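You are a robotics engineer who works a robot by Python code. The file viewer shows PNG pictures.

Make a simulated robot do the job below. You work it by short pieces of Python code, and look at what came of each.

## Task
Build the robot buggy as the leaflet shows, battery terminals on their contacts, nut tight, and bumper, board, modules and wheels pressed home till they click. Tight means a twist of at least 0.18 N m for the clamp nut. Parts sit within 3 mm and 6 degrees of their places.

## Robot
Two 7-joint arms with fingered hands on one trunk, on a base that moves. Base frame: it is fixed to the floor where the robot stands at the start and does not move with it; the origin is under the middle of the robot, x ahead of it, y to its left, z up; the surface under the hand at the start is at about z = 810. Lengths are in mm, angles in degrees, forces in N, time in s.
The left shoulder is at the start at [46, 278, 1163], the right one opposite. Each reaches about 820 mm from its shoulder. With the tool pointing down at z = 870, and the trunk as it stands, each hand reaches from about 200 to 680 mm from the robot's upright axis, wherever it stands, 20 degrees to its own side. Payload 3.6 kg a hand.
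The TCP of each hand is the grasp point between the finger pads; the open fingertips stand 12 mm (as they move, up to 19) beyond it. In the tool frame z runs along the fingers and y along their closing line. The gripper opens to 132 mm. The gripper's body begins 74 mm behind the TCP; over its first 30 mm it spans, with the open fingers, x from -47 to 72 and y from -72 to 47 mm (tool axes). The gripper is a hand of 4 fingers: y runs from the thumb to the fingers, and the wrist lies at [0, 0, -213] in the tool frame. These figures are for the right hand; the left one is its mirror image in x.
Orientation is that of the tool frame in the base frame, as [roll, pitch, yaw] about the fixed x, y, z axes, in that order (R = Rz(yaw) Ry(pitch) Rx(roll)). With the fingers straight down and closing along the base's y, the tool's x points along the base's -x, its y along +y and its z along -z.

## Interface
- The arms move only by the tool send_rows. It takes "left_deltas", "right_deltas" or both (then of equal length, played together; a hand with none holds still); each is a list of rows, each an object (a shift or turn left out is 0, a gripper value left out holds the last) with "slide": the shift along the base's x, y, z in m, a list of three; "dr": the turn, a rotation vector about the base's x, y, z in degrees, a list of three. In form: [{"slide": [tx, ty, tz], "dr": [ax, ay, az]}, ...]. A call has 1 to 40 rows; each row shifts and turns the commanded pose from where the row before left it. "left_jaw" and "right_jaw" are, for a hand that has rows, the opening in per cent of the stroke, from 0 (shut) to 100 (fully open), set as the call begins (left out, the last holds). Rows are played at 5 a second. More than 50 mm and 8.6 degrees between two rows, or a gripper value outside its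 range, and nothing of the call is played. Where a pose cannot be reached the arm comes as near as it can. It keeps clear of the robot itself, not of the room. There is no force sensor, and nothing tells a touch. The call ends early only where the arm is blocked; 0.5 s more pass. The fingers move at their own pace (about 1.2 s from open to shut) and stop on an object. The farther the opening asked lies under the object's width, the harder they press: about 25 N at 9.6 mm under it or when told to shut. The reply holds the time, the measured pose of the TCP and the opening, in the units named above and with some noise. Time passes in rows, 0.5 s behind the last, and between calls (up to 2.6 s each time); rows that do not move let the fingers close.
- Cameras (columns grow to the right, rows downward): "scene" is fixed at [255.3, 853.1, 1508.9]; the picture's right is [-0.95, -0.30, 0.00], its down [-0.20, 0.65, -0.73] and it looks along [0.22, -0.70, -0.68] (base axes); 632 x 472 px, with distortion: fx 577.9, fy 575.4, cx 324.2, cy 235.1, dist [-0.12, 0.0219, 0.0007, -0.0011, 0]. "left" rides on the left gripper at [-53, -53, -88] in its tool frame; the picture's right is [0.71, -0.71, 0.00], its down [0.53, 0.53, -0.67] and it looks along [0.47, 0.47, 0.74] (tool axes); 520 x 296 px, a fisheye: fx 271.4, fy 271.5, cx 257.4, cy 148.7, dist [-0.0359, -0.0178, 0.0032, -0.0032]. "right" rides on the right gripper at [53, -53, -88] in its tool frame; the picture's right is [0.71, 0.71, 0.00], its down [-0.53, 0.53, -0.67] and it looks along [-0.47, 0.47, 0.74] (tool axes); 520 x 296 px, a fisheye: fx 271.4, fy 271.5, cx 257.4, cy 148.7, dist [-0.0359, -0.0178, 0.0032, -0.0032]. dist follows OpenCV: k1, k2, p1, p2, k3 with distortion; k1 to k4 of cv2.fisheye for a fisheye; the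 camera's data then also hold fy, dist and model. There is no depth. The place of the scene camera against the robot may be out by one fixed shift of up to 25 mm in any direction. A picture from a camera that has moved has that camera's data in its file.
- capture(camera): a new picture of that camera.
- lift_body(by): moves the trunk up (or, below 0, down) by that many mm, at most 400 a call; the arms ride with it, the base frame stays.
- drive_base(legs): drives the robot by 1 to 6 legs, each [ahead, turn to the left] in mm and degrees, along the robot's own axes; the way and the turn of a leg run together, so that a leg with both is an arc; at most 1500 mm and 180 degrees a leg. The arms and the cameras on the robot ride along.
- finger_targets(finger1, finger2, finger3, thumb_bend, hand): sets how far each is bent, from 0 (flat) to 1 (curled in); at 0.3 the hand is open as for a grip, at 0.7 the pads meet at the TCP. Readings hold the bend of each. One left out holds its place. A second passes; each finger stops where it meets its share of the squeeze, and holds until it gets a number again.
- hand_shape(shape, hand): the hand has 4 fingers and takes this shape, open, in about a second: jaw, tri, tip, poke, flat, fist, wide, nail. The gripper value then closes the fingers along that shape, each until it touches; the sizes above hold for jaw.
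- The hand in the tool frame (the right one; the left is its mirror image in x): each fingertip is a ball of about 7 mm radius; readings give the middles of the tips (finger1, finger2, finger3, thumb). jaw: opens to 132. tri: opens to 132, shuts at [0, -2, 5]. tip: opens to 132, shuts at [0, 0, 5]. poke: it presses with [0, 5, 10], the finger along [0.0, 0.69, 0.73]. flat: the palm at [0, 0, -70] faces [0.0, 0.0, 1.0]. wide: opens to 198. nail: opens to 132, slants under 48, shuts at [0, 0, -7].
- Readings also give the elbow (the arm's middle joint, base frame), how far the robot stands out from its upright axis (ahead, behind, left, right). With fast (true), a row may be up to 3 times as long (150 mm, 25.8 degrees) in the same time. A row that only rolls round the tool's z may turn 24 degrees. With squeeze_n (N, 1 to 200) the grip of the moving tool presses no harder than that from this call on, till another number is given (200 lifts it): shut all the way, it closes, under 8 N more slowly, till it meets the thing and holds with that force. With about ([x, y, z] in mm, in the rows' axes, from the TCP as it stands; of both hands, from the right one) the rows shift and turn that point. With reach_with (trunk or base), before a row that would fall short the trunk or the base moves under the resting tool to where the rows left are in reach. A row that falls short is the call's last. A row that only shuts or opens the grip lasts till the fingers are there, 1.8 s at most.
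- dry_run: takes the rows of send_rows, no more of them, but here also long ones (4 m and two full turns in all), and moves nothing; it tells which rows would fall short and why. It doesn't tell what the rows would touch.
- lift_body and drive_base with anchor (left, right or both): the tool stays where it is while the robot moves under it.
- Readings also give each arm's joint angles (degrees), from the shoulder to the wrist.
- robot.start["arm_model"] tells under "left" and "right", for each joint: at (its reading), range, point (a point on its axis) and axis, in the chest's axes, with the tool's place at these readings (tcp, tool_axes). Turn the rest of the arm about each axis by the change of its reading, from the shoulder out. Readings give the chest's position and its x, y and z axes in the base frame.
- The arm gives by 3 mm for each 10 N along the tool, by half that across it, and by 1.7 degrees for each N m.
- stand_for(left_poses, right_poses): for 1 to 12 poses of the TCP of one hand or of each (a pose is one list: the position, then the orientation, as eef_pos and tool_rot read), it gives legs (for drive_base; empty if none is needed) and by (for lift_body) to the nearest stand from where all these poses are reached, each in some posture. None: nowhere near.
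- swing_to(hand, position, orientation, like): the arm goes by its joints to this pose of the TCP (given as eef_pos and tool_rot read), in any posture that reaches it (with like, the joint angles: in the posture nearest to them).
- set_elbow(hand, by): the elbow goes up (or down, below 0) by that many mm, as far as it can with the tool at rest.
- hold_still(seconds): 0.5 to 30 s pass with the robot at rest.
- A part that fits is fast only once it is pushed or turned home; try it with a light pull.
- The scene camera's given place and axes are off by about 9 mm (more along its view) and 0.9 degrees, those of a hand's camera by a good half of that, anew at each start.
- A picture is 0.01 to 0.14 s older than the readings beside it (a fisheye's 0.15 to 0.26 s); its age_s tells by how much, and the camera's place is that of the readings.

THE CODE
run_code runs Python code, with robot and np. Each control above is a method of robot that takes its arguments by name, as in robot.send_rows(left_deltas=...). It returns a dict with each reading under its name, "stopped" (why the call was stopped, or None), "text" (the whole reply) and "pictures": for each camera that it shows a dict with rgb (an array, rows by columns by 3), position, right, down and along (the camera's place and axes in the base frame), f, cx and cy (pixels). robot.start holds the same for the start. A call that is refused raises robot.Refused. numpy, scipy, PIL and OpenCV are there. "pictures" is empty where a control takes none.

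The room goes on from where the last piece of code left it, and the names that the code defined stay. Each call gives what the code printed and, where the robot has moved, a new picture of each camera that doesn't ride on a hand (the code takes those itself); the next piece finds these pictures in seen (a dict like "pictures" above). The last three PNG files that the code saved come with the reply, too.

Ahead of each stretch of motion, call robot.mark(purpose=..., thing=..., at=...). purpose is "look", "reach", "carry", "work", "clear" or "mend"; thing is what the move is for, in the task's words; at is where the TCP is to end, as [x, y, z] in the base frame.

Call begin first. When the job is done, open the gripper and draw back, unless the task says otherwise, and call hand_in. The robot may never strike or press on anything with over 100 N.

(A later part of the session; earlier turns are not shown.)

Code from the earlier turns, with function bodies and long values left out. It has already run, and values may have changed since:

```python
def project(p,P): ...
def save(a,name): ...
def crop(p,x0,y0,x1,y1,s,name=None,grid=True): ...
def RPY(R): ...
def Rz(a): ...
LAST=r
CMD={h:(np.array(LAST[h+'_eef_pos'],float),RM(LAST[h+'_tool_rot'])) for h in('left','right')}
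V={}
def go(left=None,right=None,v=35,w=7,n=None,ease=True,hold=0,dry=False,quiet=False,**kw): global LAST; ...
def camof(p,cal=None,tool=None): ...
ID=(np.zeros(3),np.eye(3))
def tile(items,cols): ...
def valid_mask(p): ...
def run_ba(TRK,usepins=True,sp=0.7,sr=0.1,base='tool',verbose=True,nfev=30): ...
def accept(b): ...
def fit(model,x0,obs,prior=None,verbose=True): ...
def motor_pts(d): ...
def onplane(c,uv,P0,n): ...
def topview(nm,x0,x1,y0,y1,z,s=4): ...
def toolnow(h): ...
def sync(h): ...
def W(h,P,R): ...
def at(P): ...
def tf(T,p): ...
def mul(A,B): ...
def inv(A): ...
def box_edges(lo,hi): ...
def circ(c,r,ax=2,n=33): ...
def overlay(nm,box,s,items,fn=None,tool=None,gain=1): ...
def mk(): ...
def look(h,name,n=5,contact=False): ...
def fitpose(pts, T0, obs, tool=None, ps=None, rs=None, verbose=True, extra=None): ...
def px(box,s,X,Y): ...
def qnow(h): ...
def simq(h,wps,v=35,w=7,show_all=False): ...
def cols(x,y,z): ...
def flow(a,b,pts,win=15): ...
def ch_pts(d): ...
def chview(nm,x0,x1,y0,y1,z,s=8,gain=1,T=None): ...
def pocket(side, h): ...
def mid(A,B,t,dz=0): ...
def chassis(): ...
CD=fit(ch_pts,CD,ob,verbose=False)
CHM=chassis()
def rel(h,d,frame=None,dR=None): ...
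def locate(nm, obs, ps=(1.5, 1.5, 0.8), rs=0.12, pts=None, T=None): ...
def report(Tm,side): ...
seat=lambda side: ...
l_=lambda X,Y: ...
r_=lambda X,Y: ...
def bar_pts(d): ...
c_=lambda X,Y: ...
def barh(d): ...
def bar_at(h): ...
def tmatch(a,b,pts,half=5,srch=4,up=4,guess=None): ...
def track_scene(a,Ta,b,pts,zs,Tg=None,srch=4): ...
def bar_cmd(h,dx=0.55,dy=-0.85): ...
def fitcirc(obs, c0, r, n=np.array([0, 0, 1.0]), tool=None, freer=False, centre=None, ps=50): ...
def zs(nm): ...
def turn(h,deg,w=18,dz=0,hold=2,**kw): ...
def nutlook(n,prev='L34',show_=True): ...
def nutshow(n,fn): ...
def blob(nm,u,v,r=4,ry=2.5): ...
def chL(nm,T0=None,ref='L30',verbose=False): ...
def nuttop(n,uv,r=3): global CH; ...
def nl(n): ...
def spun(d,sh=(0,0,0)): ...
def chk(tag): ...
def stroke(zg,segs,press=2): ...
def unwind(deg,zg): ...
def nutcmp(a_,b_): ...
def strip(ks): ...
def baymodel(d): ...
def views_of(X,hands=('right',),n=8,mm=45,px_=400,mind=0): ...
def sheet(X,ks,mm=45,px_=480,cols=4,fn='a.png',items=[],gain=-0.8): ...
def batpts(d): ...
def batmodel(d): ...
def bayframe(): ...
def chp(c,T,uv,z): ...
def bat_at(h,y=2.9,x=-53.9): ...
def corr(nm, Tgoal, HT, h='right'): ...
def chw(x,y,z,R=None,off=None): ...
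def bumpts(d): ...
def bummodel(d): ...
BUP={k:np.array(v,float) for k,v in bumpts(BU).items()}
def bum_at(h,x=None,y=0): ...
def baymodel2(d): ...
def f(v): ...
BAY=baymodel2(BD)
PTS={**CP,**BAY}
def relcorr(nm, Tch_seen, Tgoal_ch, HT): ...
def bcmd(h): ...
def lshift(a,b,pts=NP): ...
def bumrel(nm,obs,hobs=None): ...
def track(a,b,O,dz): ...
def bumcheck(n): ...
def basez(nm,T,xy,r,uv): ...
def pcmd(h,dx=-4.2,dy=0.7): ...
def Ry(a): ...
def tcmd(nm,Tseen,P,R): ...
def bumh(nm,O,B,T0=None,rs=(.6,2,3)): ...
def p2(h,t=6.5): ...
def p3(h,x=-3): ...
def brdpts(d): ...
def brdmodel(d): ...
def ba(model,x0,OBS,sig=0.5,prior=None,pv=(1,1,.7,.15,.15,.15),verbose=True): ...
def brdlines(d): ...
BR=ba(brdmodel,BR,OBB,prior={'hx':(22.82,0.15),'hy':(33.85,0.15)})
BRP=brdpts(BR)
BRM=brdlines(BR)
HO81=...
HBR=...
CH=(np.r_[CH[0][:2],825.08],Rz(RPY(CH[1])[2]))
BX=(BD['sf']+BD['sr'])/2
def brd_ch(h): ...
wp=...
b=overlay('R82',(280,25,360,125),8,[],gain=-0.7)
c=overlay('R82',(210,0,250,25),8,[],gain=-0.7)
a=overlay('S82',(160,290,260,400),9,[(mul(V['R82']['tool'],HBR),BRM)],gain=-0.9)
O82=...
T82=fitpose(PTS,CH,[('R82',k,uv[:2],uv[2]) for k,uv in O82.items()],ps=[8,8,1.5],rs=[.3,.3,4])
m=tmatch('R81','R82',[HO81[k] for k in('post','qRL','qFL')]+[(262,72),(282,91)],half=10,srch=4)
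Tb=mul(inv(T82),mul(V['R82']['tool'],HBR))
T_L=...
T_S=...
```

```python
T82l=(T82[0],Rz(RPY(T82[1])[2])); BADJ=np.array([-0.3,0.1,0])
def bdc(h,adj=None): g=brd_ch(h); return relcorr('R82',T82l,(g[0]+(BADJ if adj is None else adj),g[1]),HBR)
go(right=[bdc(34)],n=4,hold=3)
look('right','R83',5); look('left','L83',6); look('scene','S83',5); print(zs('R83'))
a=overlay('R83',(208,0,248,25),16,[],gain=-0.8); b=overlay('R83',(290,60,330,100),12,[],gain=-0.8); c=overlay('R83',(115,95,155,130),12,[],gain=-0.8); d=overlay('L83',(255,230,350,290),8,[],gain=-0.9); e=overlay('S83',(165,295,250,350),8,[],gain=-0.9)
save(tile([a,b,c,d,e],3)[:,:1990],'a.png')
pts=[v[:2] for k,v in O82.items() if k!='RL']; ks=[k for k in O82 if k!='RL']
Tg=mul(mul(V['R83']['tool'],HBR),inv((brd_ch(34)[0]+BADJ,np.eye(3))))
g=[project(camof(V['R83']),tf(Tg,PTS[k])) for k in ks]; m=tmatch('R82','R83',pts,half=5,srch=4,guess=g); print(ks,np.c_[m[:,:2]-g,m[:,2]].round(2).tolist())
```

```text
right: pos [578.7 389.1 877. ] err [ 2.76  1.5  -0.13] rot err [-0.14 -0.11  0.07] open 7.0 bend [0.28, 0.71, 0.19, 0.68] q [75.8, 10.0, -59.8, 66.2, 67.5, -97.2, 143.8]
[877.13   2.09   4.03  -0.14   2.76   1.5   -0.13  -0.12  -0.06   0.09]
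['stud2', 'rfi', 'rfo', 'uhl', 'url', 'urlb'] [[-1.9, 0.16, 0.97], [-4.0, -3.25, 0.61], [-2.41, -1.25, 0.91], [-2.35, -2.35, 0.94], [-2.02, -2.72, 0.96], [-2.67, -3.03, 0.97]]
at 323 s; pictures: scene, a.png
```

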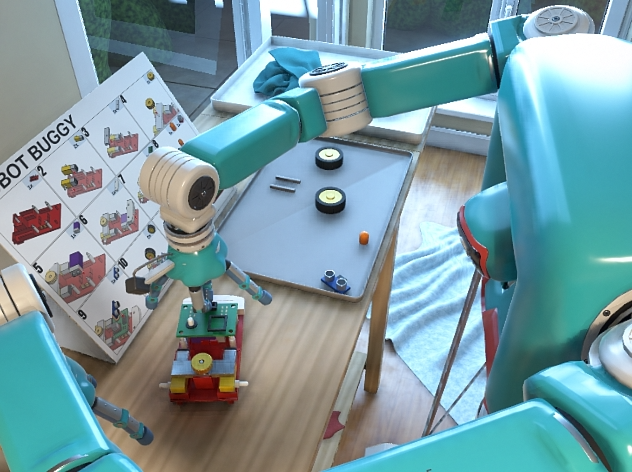

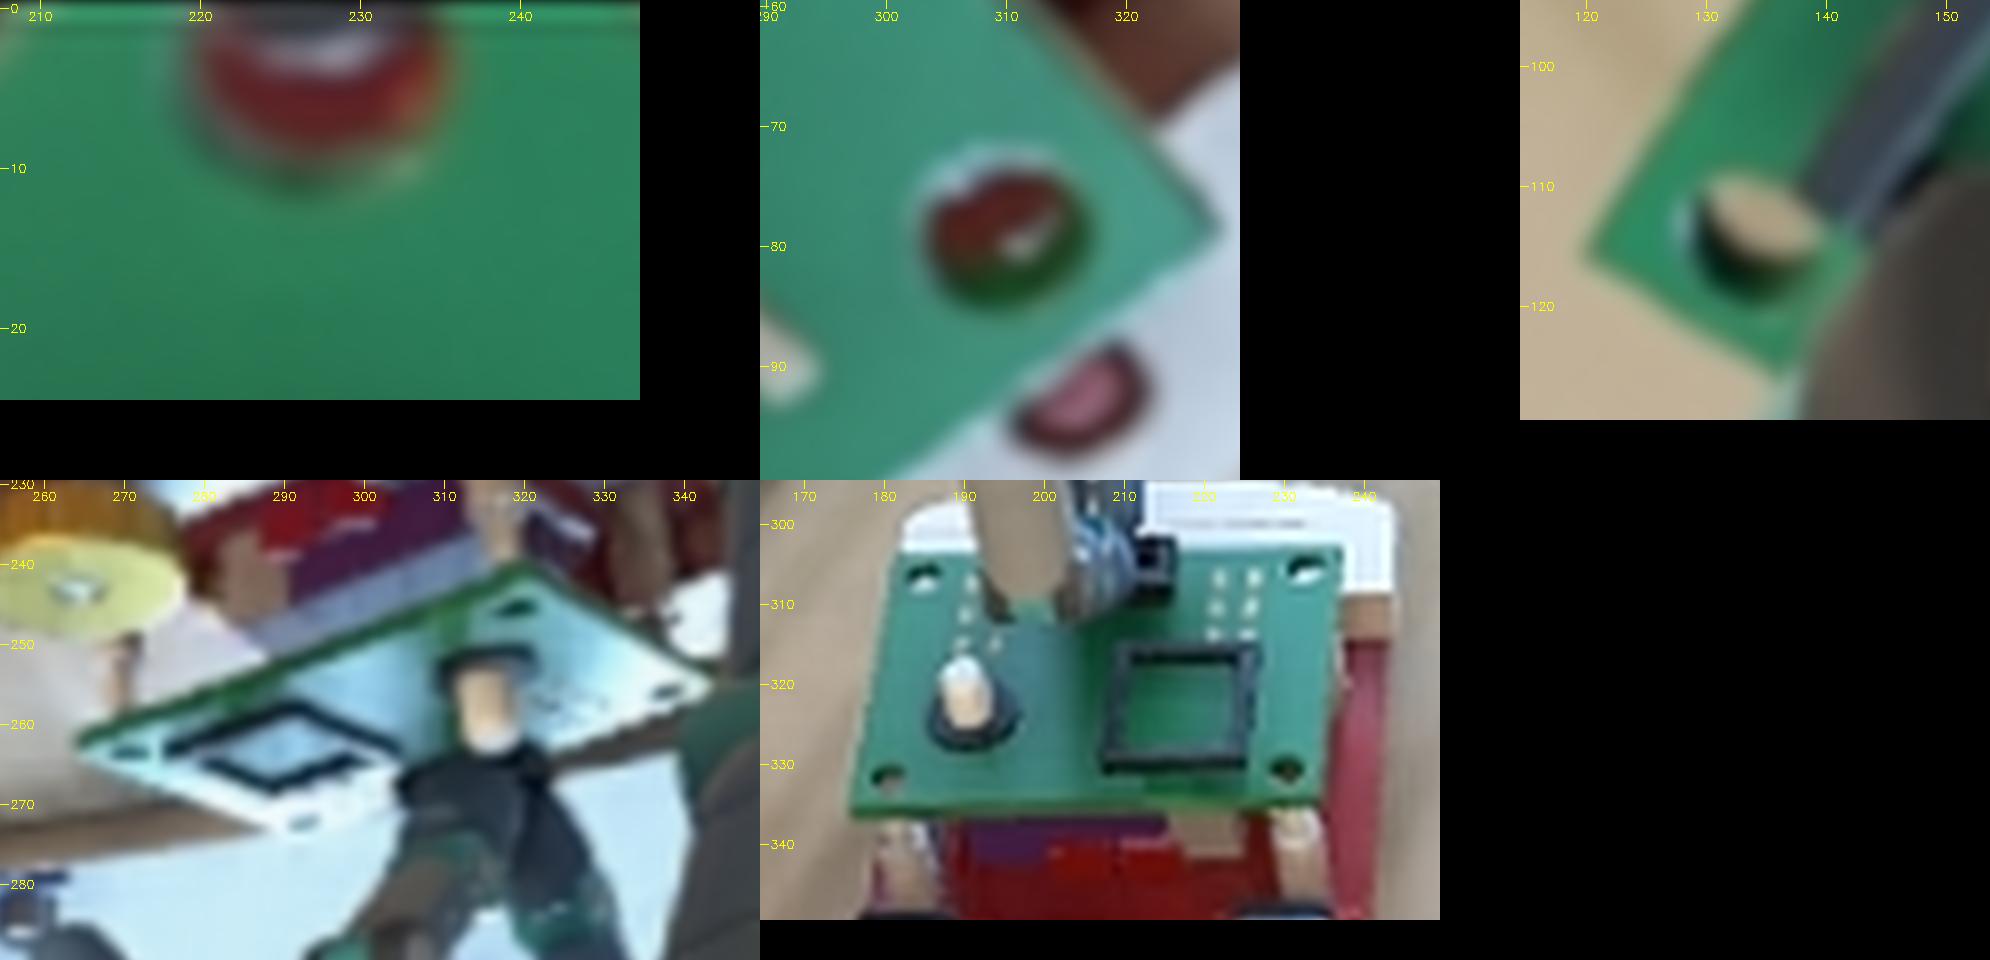

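```python
O83={k:(q[0],q[1],O82[k][2]) for k,q in zip(ks,m) if q[2]>0.85}; O83['RL']=(226.3,-2.5,1)
T83=fitpose(PTS,T82,[('R83',k,uv[:2],uv[2]) for k,uv in O83.items()],ps=[8,8,1.5],rs=[.3,.3,4]); print(T83[0],RPY(T83[1]))
HB3=fitpose(BRP,HBR,[('R83','hFL',(310,79.2),.4),('R83','hRR',(133.5,114.5),.4),('R83','hRL',(226.8,2.5),.8),('R83','cRR',(119.5,116),.8),('R83','cFL',(328.3,78.8),.8)],tool=ID,ps=[1,1,1],rs=[1,1,1])
Tb=mul(inv(T83),mul(V['R83']['tool'],HB3)); print('board in chassis',Tb[0]-[BX,0,BR['t']],RPY(Tb[1]))
for nm,T_,ob in(('L83',T_L,dict(hRR=(270.7,263.6),hFR=(292.5,272.3),hFL=(337.8,256),hRL=(319,245.5))),('S83',T_S,dict(hRR=(230.3,331),hRL=(180.5,332),hFL=(185,306.8),hFR=(232.7,305.7),post=(190,319)))):
    print(nm,{k:(np.array(uv)-project(camof(V[nm]),tf(mul(T_,Tb),BRP[k]))).round(1).tolist() for k,uv in ob.items()})
pins=[circ(BAY[k],2.7) for k in('FL','RL','RR')]
a=overlay('R83',(208,0,248,30),16,[(T83,pins)],gain=-0.8); b=overlay('R83',(290,60,330,100),12,[(T83,pins)],gain=-0.8); save(tile([a,b],2),'a.png')
```

```text
d [-0.19  1.04 -0.61  0.1   0.11  0.13] +- [0.22 0.2  0.39 0.27 0.27 0.19]
res [('stud2', [-0.1, -0.4]), ('rfo', [0.9, 0.3]), ('uhl', [0.2, -0.1]), ('url', [-0.4, 0.0]), ('urlb', [0.3, 0.5]), ('RL', [-1.1, 1.5])]
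[586.36 357.17 825.5 ] [ -0.05  -0.13 -68.5 ]
d [-0.03  0.03 -0.1   0.32 -0.55 -0.1 ] +- [0.16 0.16 0.32 0.84 0.63 0.23]
res [('hFL', [0.1, -0.2]), ('hRR', [-0.0, 0.1]), ('hRL', [-0.2, 0.1]), ('cRR', [0.1, -0.4]), ('cFL', [-0.1, 0.7])]
board in chassis [ 1.03  0.4  34.81] [-0.53  0.19 -0.25]
L83 {'hRR': [0.3, 0.3], 'hFR': [0.2, -0.4], 'hFL': [-0.3, -0.2], 'hRL': [-0.5, 0.6]}
S83 {'hRR': [0.4, -0.4], 'hRL': [0.2, -0.4], 'hFL': [-0.1, 0.0], 'hFR': [-0.0, -0.0], 'post': [0.3, -0.2]}
at 323 s; pictures: a.png
```

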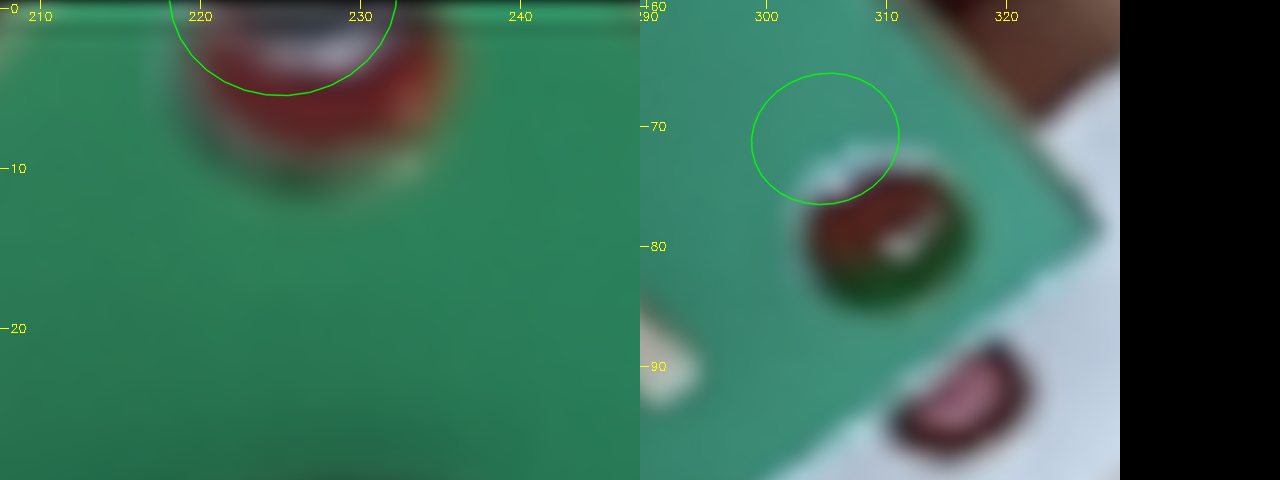

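```python
T83l=(T83[0],Rz(RPY(T83[1])[2])); HBR=HB3
def bdc(h,adj=(0,0,0)):
    g=brd_ch(h); P,R=relcorr('R83',T83l,(g[0]+np.array(adj),g[1]),HBR); return P,R
go(right=[bdc(33.5),bdc(28)],v=2,hold=3)
look('right','R84',5); look('left','L84',6); print(zs('R84'),lshift('L83','L84',[(264,243),(300,190),(223,228)]))
overlay('R84',(100,0,370,180),7,[(mul(V['R84']['tool'],HBR),BRM)],'a.png',gain=-0.8); overlay('L84',(245,215,355,296),10,[],'b.png',gain=-0.9);
```

```text
right: pos [577.1 388.7 871.5] err [1.95 0.37 1.01] rot err [-0.16  0.07 -0.19] open 6.9 bend [0.28, 0.71, 0.19, 0.68] q [75.8, 10.3, -61.4, 66.7, 68.0, -95.7, 144.4]
[870.49   1.32   2.81   0.17   1.95   0.37   1.01  -0.15  -0.02  -0.19] [[0.09, 0.0, 0.87], [0.43, 0.03, 0.97], [0.12, 0.24, 0.99]]
at 325 s; pictures: scene, a.png, b.png
```

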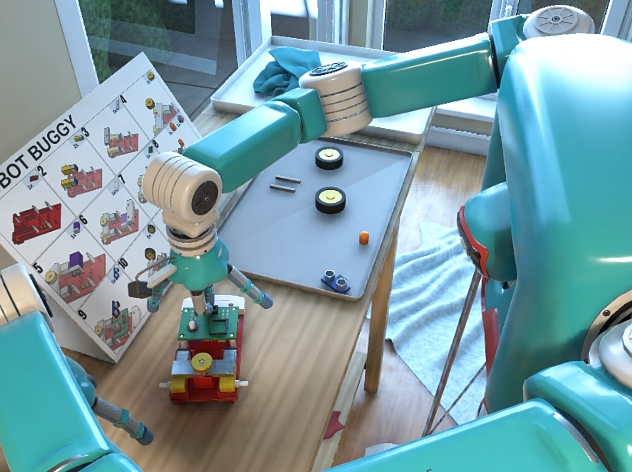

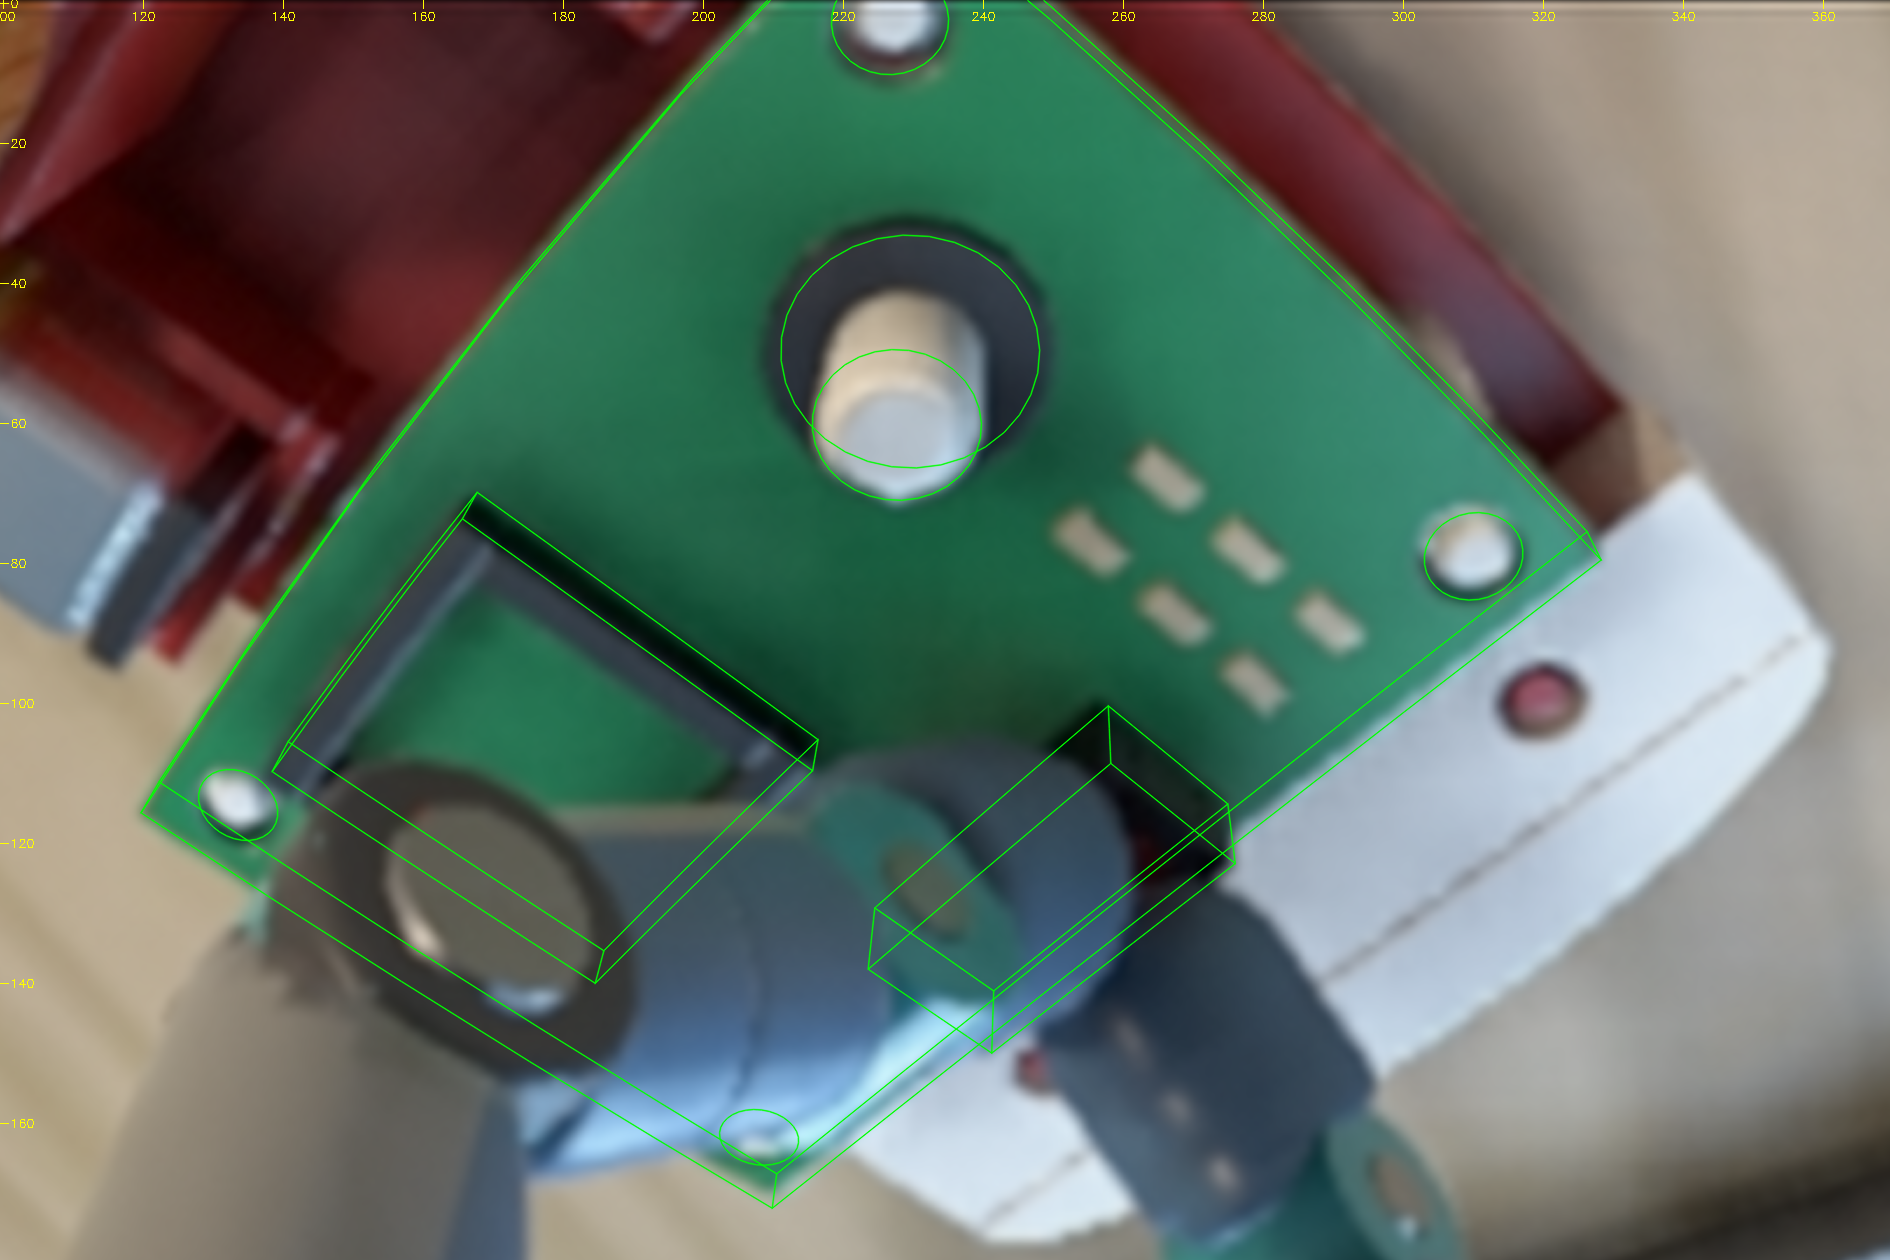

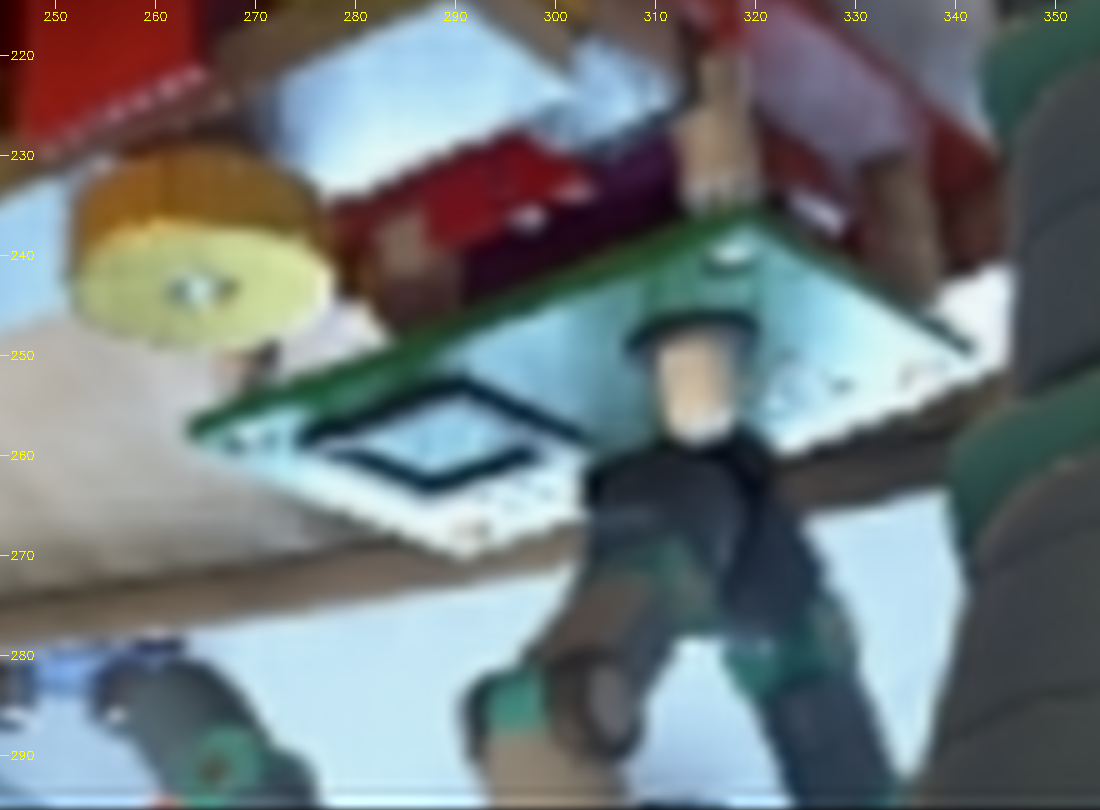

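```python
robot.mark(purpose='work',thing='board',at=at(bdc(24.3)[0]))
go(right=[bdc(21.5)],v=2,hold=3)
look('right','R85',5); look('left','L85',6); print(zs('R85'),LAST['right_fingertips'],lshift('L83','L85',[(264,243),(300,190),(223,228)]))
overlay('R85',(100,0,370,180),7,[(mul(V['R85']['tool'],HBR),BRM)],'a.png',gain=-0.8); overlay('L85',(245,215,355,296),10,[],'b.png',gain=-0.9);
```

```text
right: pos [576.5 389.2 868.6] err [1.35 0.87 4.61] rot err [-0.12 -0.02 -0.19] open 7.0 bend [0.28, 0.71, 0.19, 0.68] q [75.6, 10.1, -61.6, 66.3, 67.6, -95.3, 144.2]
[863.99   0.04   3.96   3.36   1.35   0.87   4.61  -0.09  -0.11  -0.12] [[75.0, 0.1, 4.3], [-0.6, 7.6, 2.9], [-82.8, 0.1, 0.5], [0.2, -5.2, 2.0]] [[0.31, 0.15, 0.8], [0.3, 0.72, 0.97], [0.47, 0.53, 0.98]]
at 327 s; pictures: scene, a.png, b.png
```

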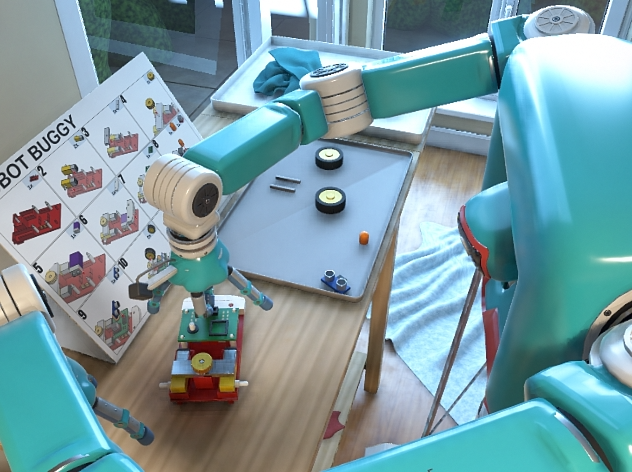

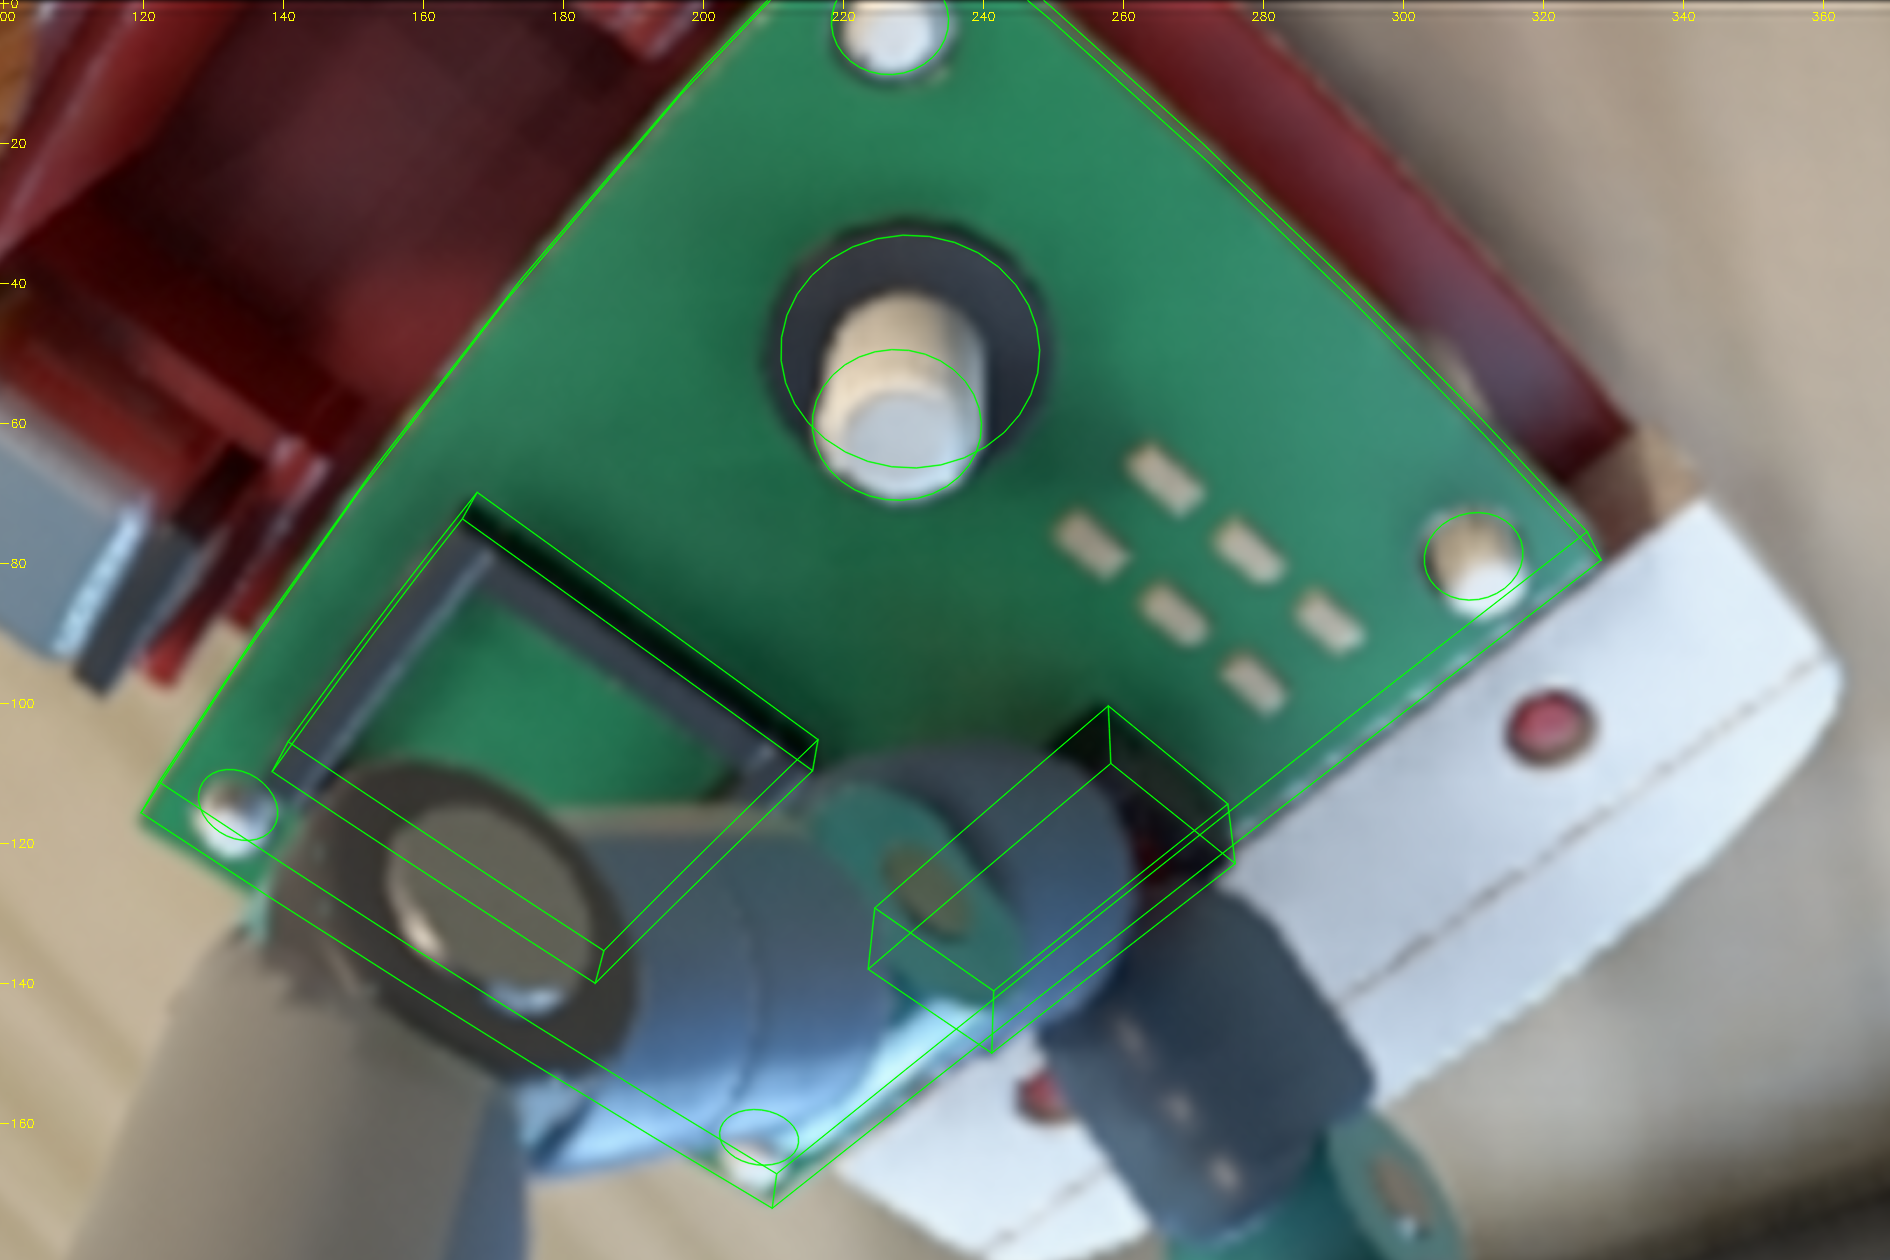

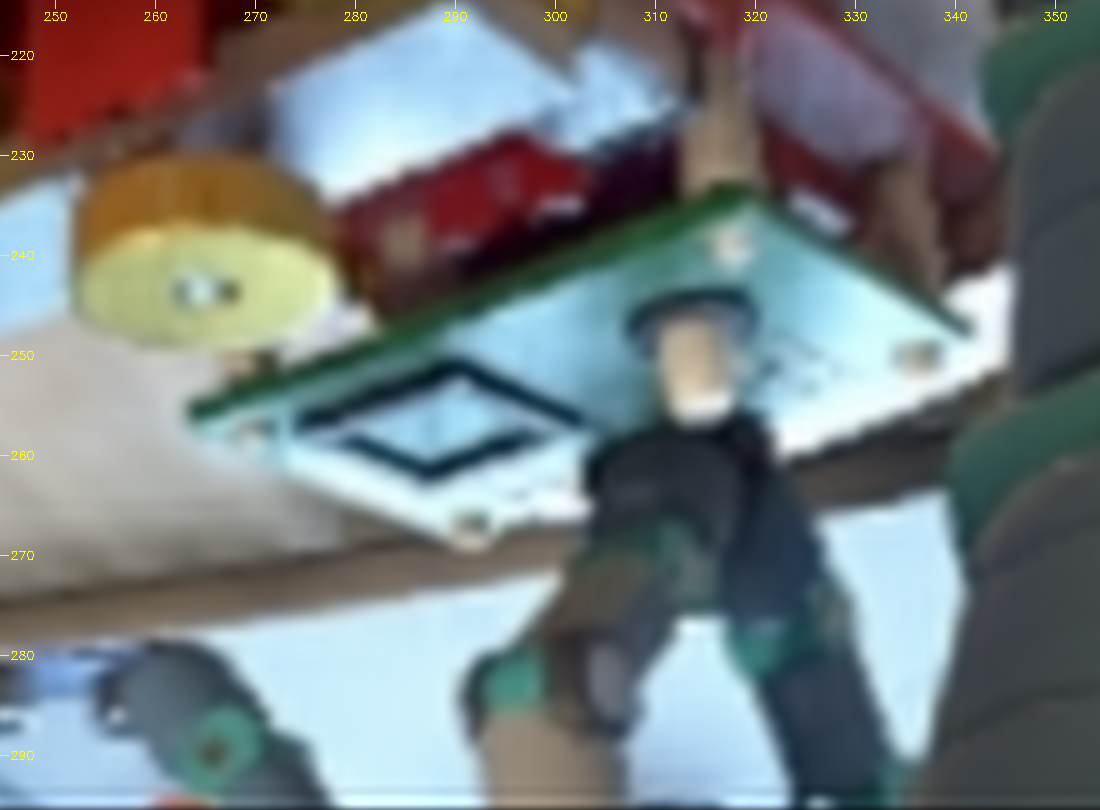

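```python
import inspect
look('right','R86'); look('left','L86'); look('scene','S86')
print(CMD)
```

```text
{'left': (array([600.6, 645. , 911.2]), array([[ 0.42, -0.91,  0.  ],
       [-0.91, -0.42, -0.  ],
       [ 0.  , -0.  , -1.  ]])), 'right': (array([575.15, 388.33, 863.99]), array([[ 0.93,  0.36,  0.01],
       [ 0.36, -0.93, -0.03],
       [ 0.  ,  0.03, -1.  ]]))}
at 327 s; pictures: none, as the robot has not moved
```

```python
save(crop(V['R86'],0,0,520,296,3),'a.png'); save(crop(V['L86'],180,130,400,296,6),'b.png'); save(crop(V['S86'],0,0,632,472,2),'c.png')
print(LAST['text'])
```

```text
clock: 327.2
left_eef_pos: [601.2, 643.2, 914.1]
left_tool_rot: [179.9, -0.1, -65.2]
left_opening: 131.8
left_shape: jaw
left_bend: [0.3, 0.3, 0.3, 0.3]
left_fingertips: [[-72.1, 0.1, 5.4], [0.3, 72.5, 4.3], [72.2, 0.3, 5.5], [0.1, -72.7, 4.8]]
left_joint angles: [76.4, 49.5, -69.5, 77.2, -92.4, 87.2, 58.4]
left_elbow: [346.4, 779.7, 1145.4]
right_eef_pos: [576.5, 389.2, 868.6]
right_tool_rot: [178.2, -0.2, 21.0]
right_opening: 7.0
right_shape: tip
right_bend: [0.28, 0.71, 0.19, 0.68]
right_fingertips: [[75.0, 0.1, 4.3], [-0.6, 7.6, 2.9], [-82.8, 0.1, 0.5], [0.2, -5.2, 2.0]]
right_joint angles: [75.6, 10.1, -61.6, 66.3, 67.6, -95.3, 144.2]
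right_elbow: [470.8, 126.1, 1071.5]
right joints allow a turn about the tool's z of: [30.0, -310.0]
trunk travel left (down, up): [-425.0, 251.0]
robot x, y, heading: [100.0, 303.8, 9.0]
stands out: [630.0, 261.0, 497.0, 347.0]
chest position: [103.7, 302.9, 1147.3]
chest axes: [[0.9872, 0.1569, -0.0295], [-0.1569, 0.9876, 0.0001], [0.0291, 0.0045, 0.9996]]
at 327 s; pictures: a.png, b.png, c.png
```

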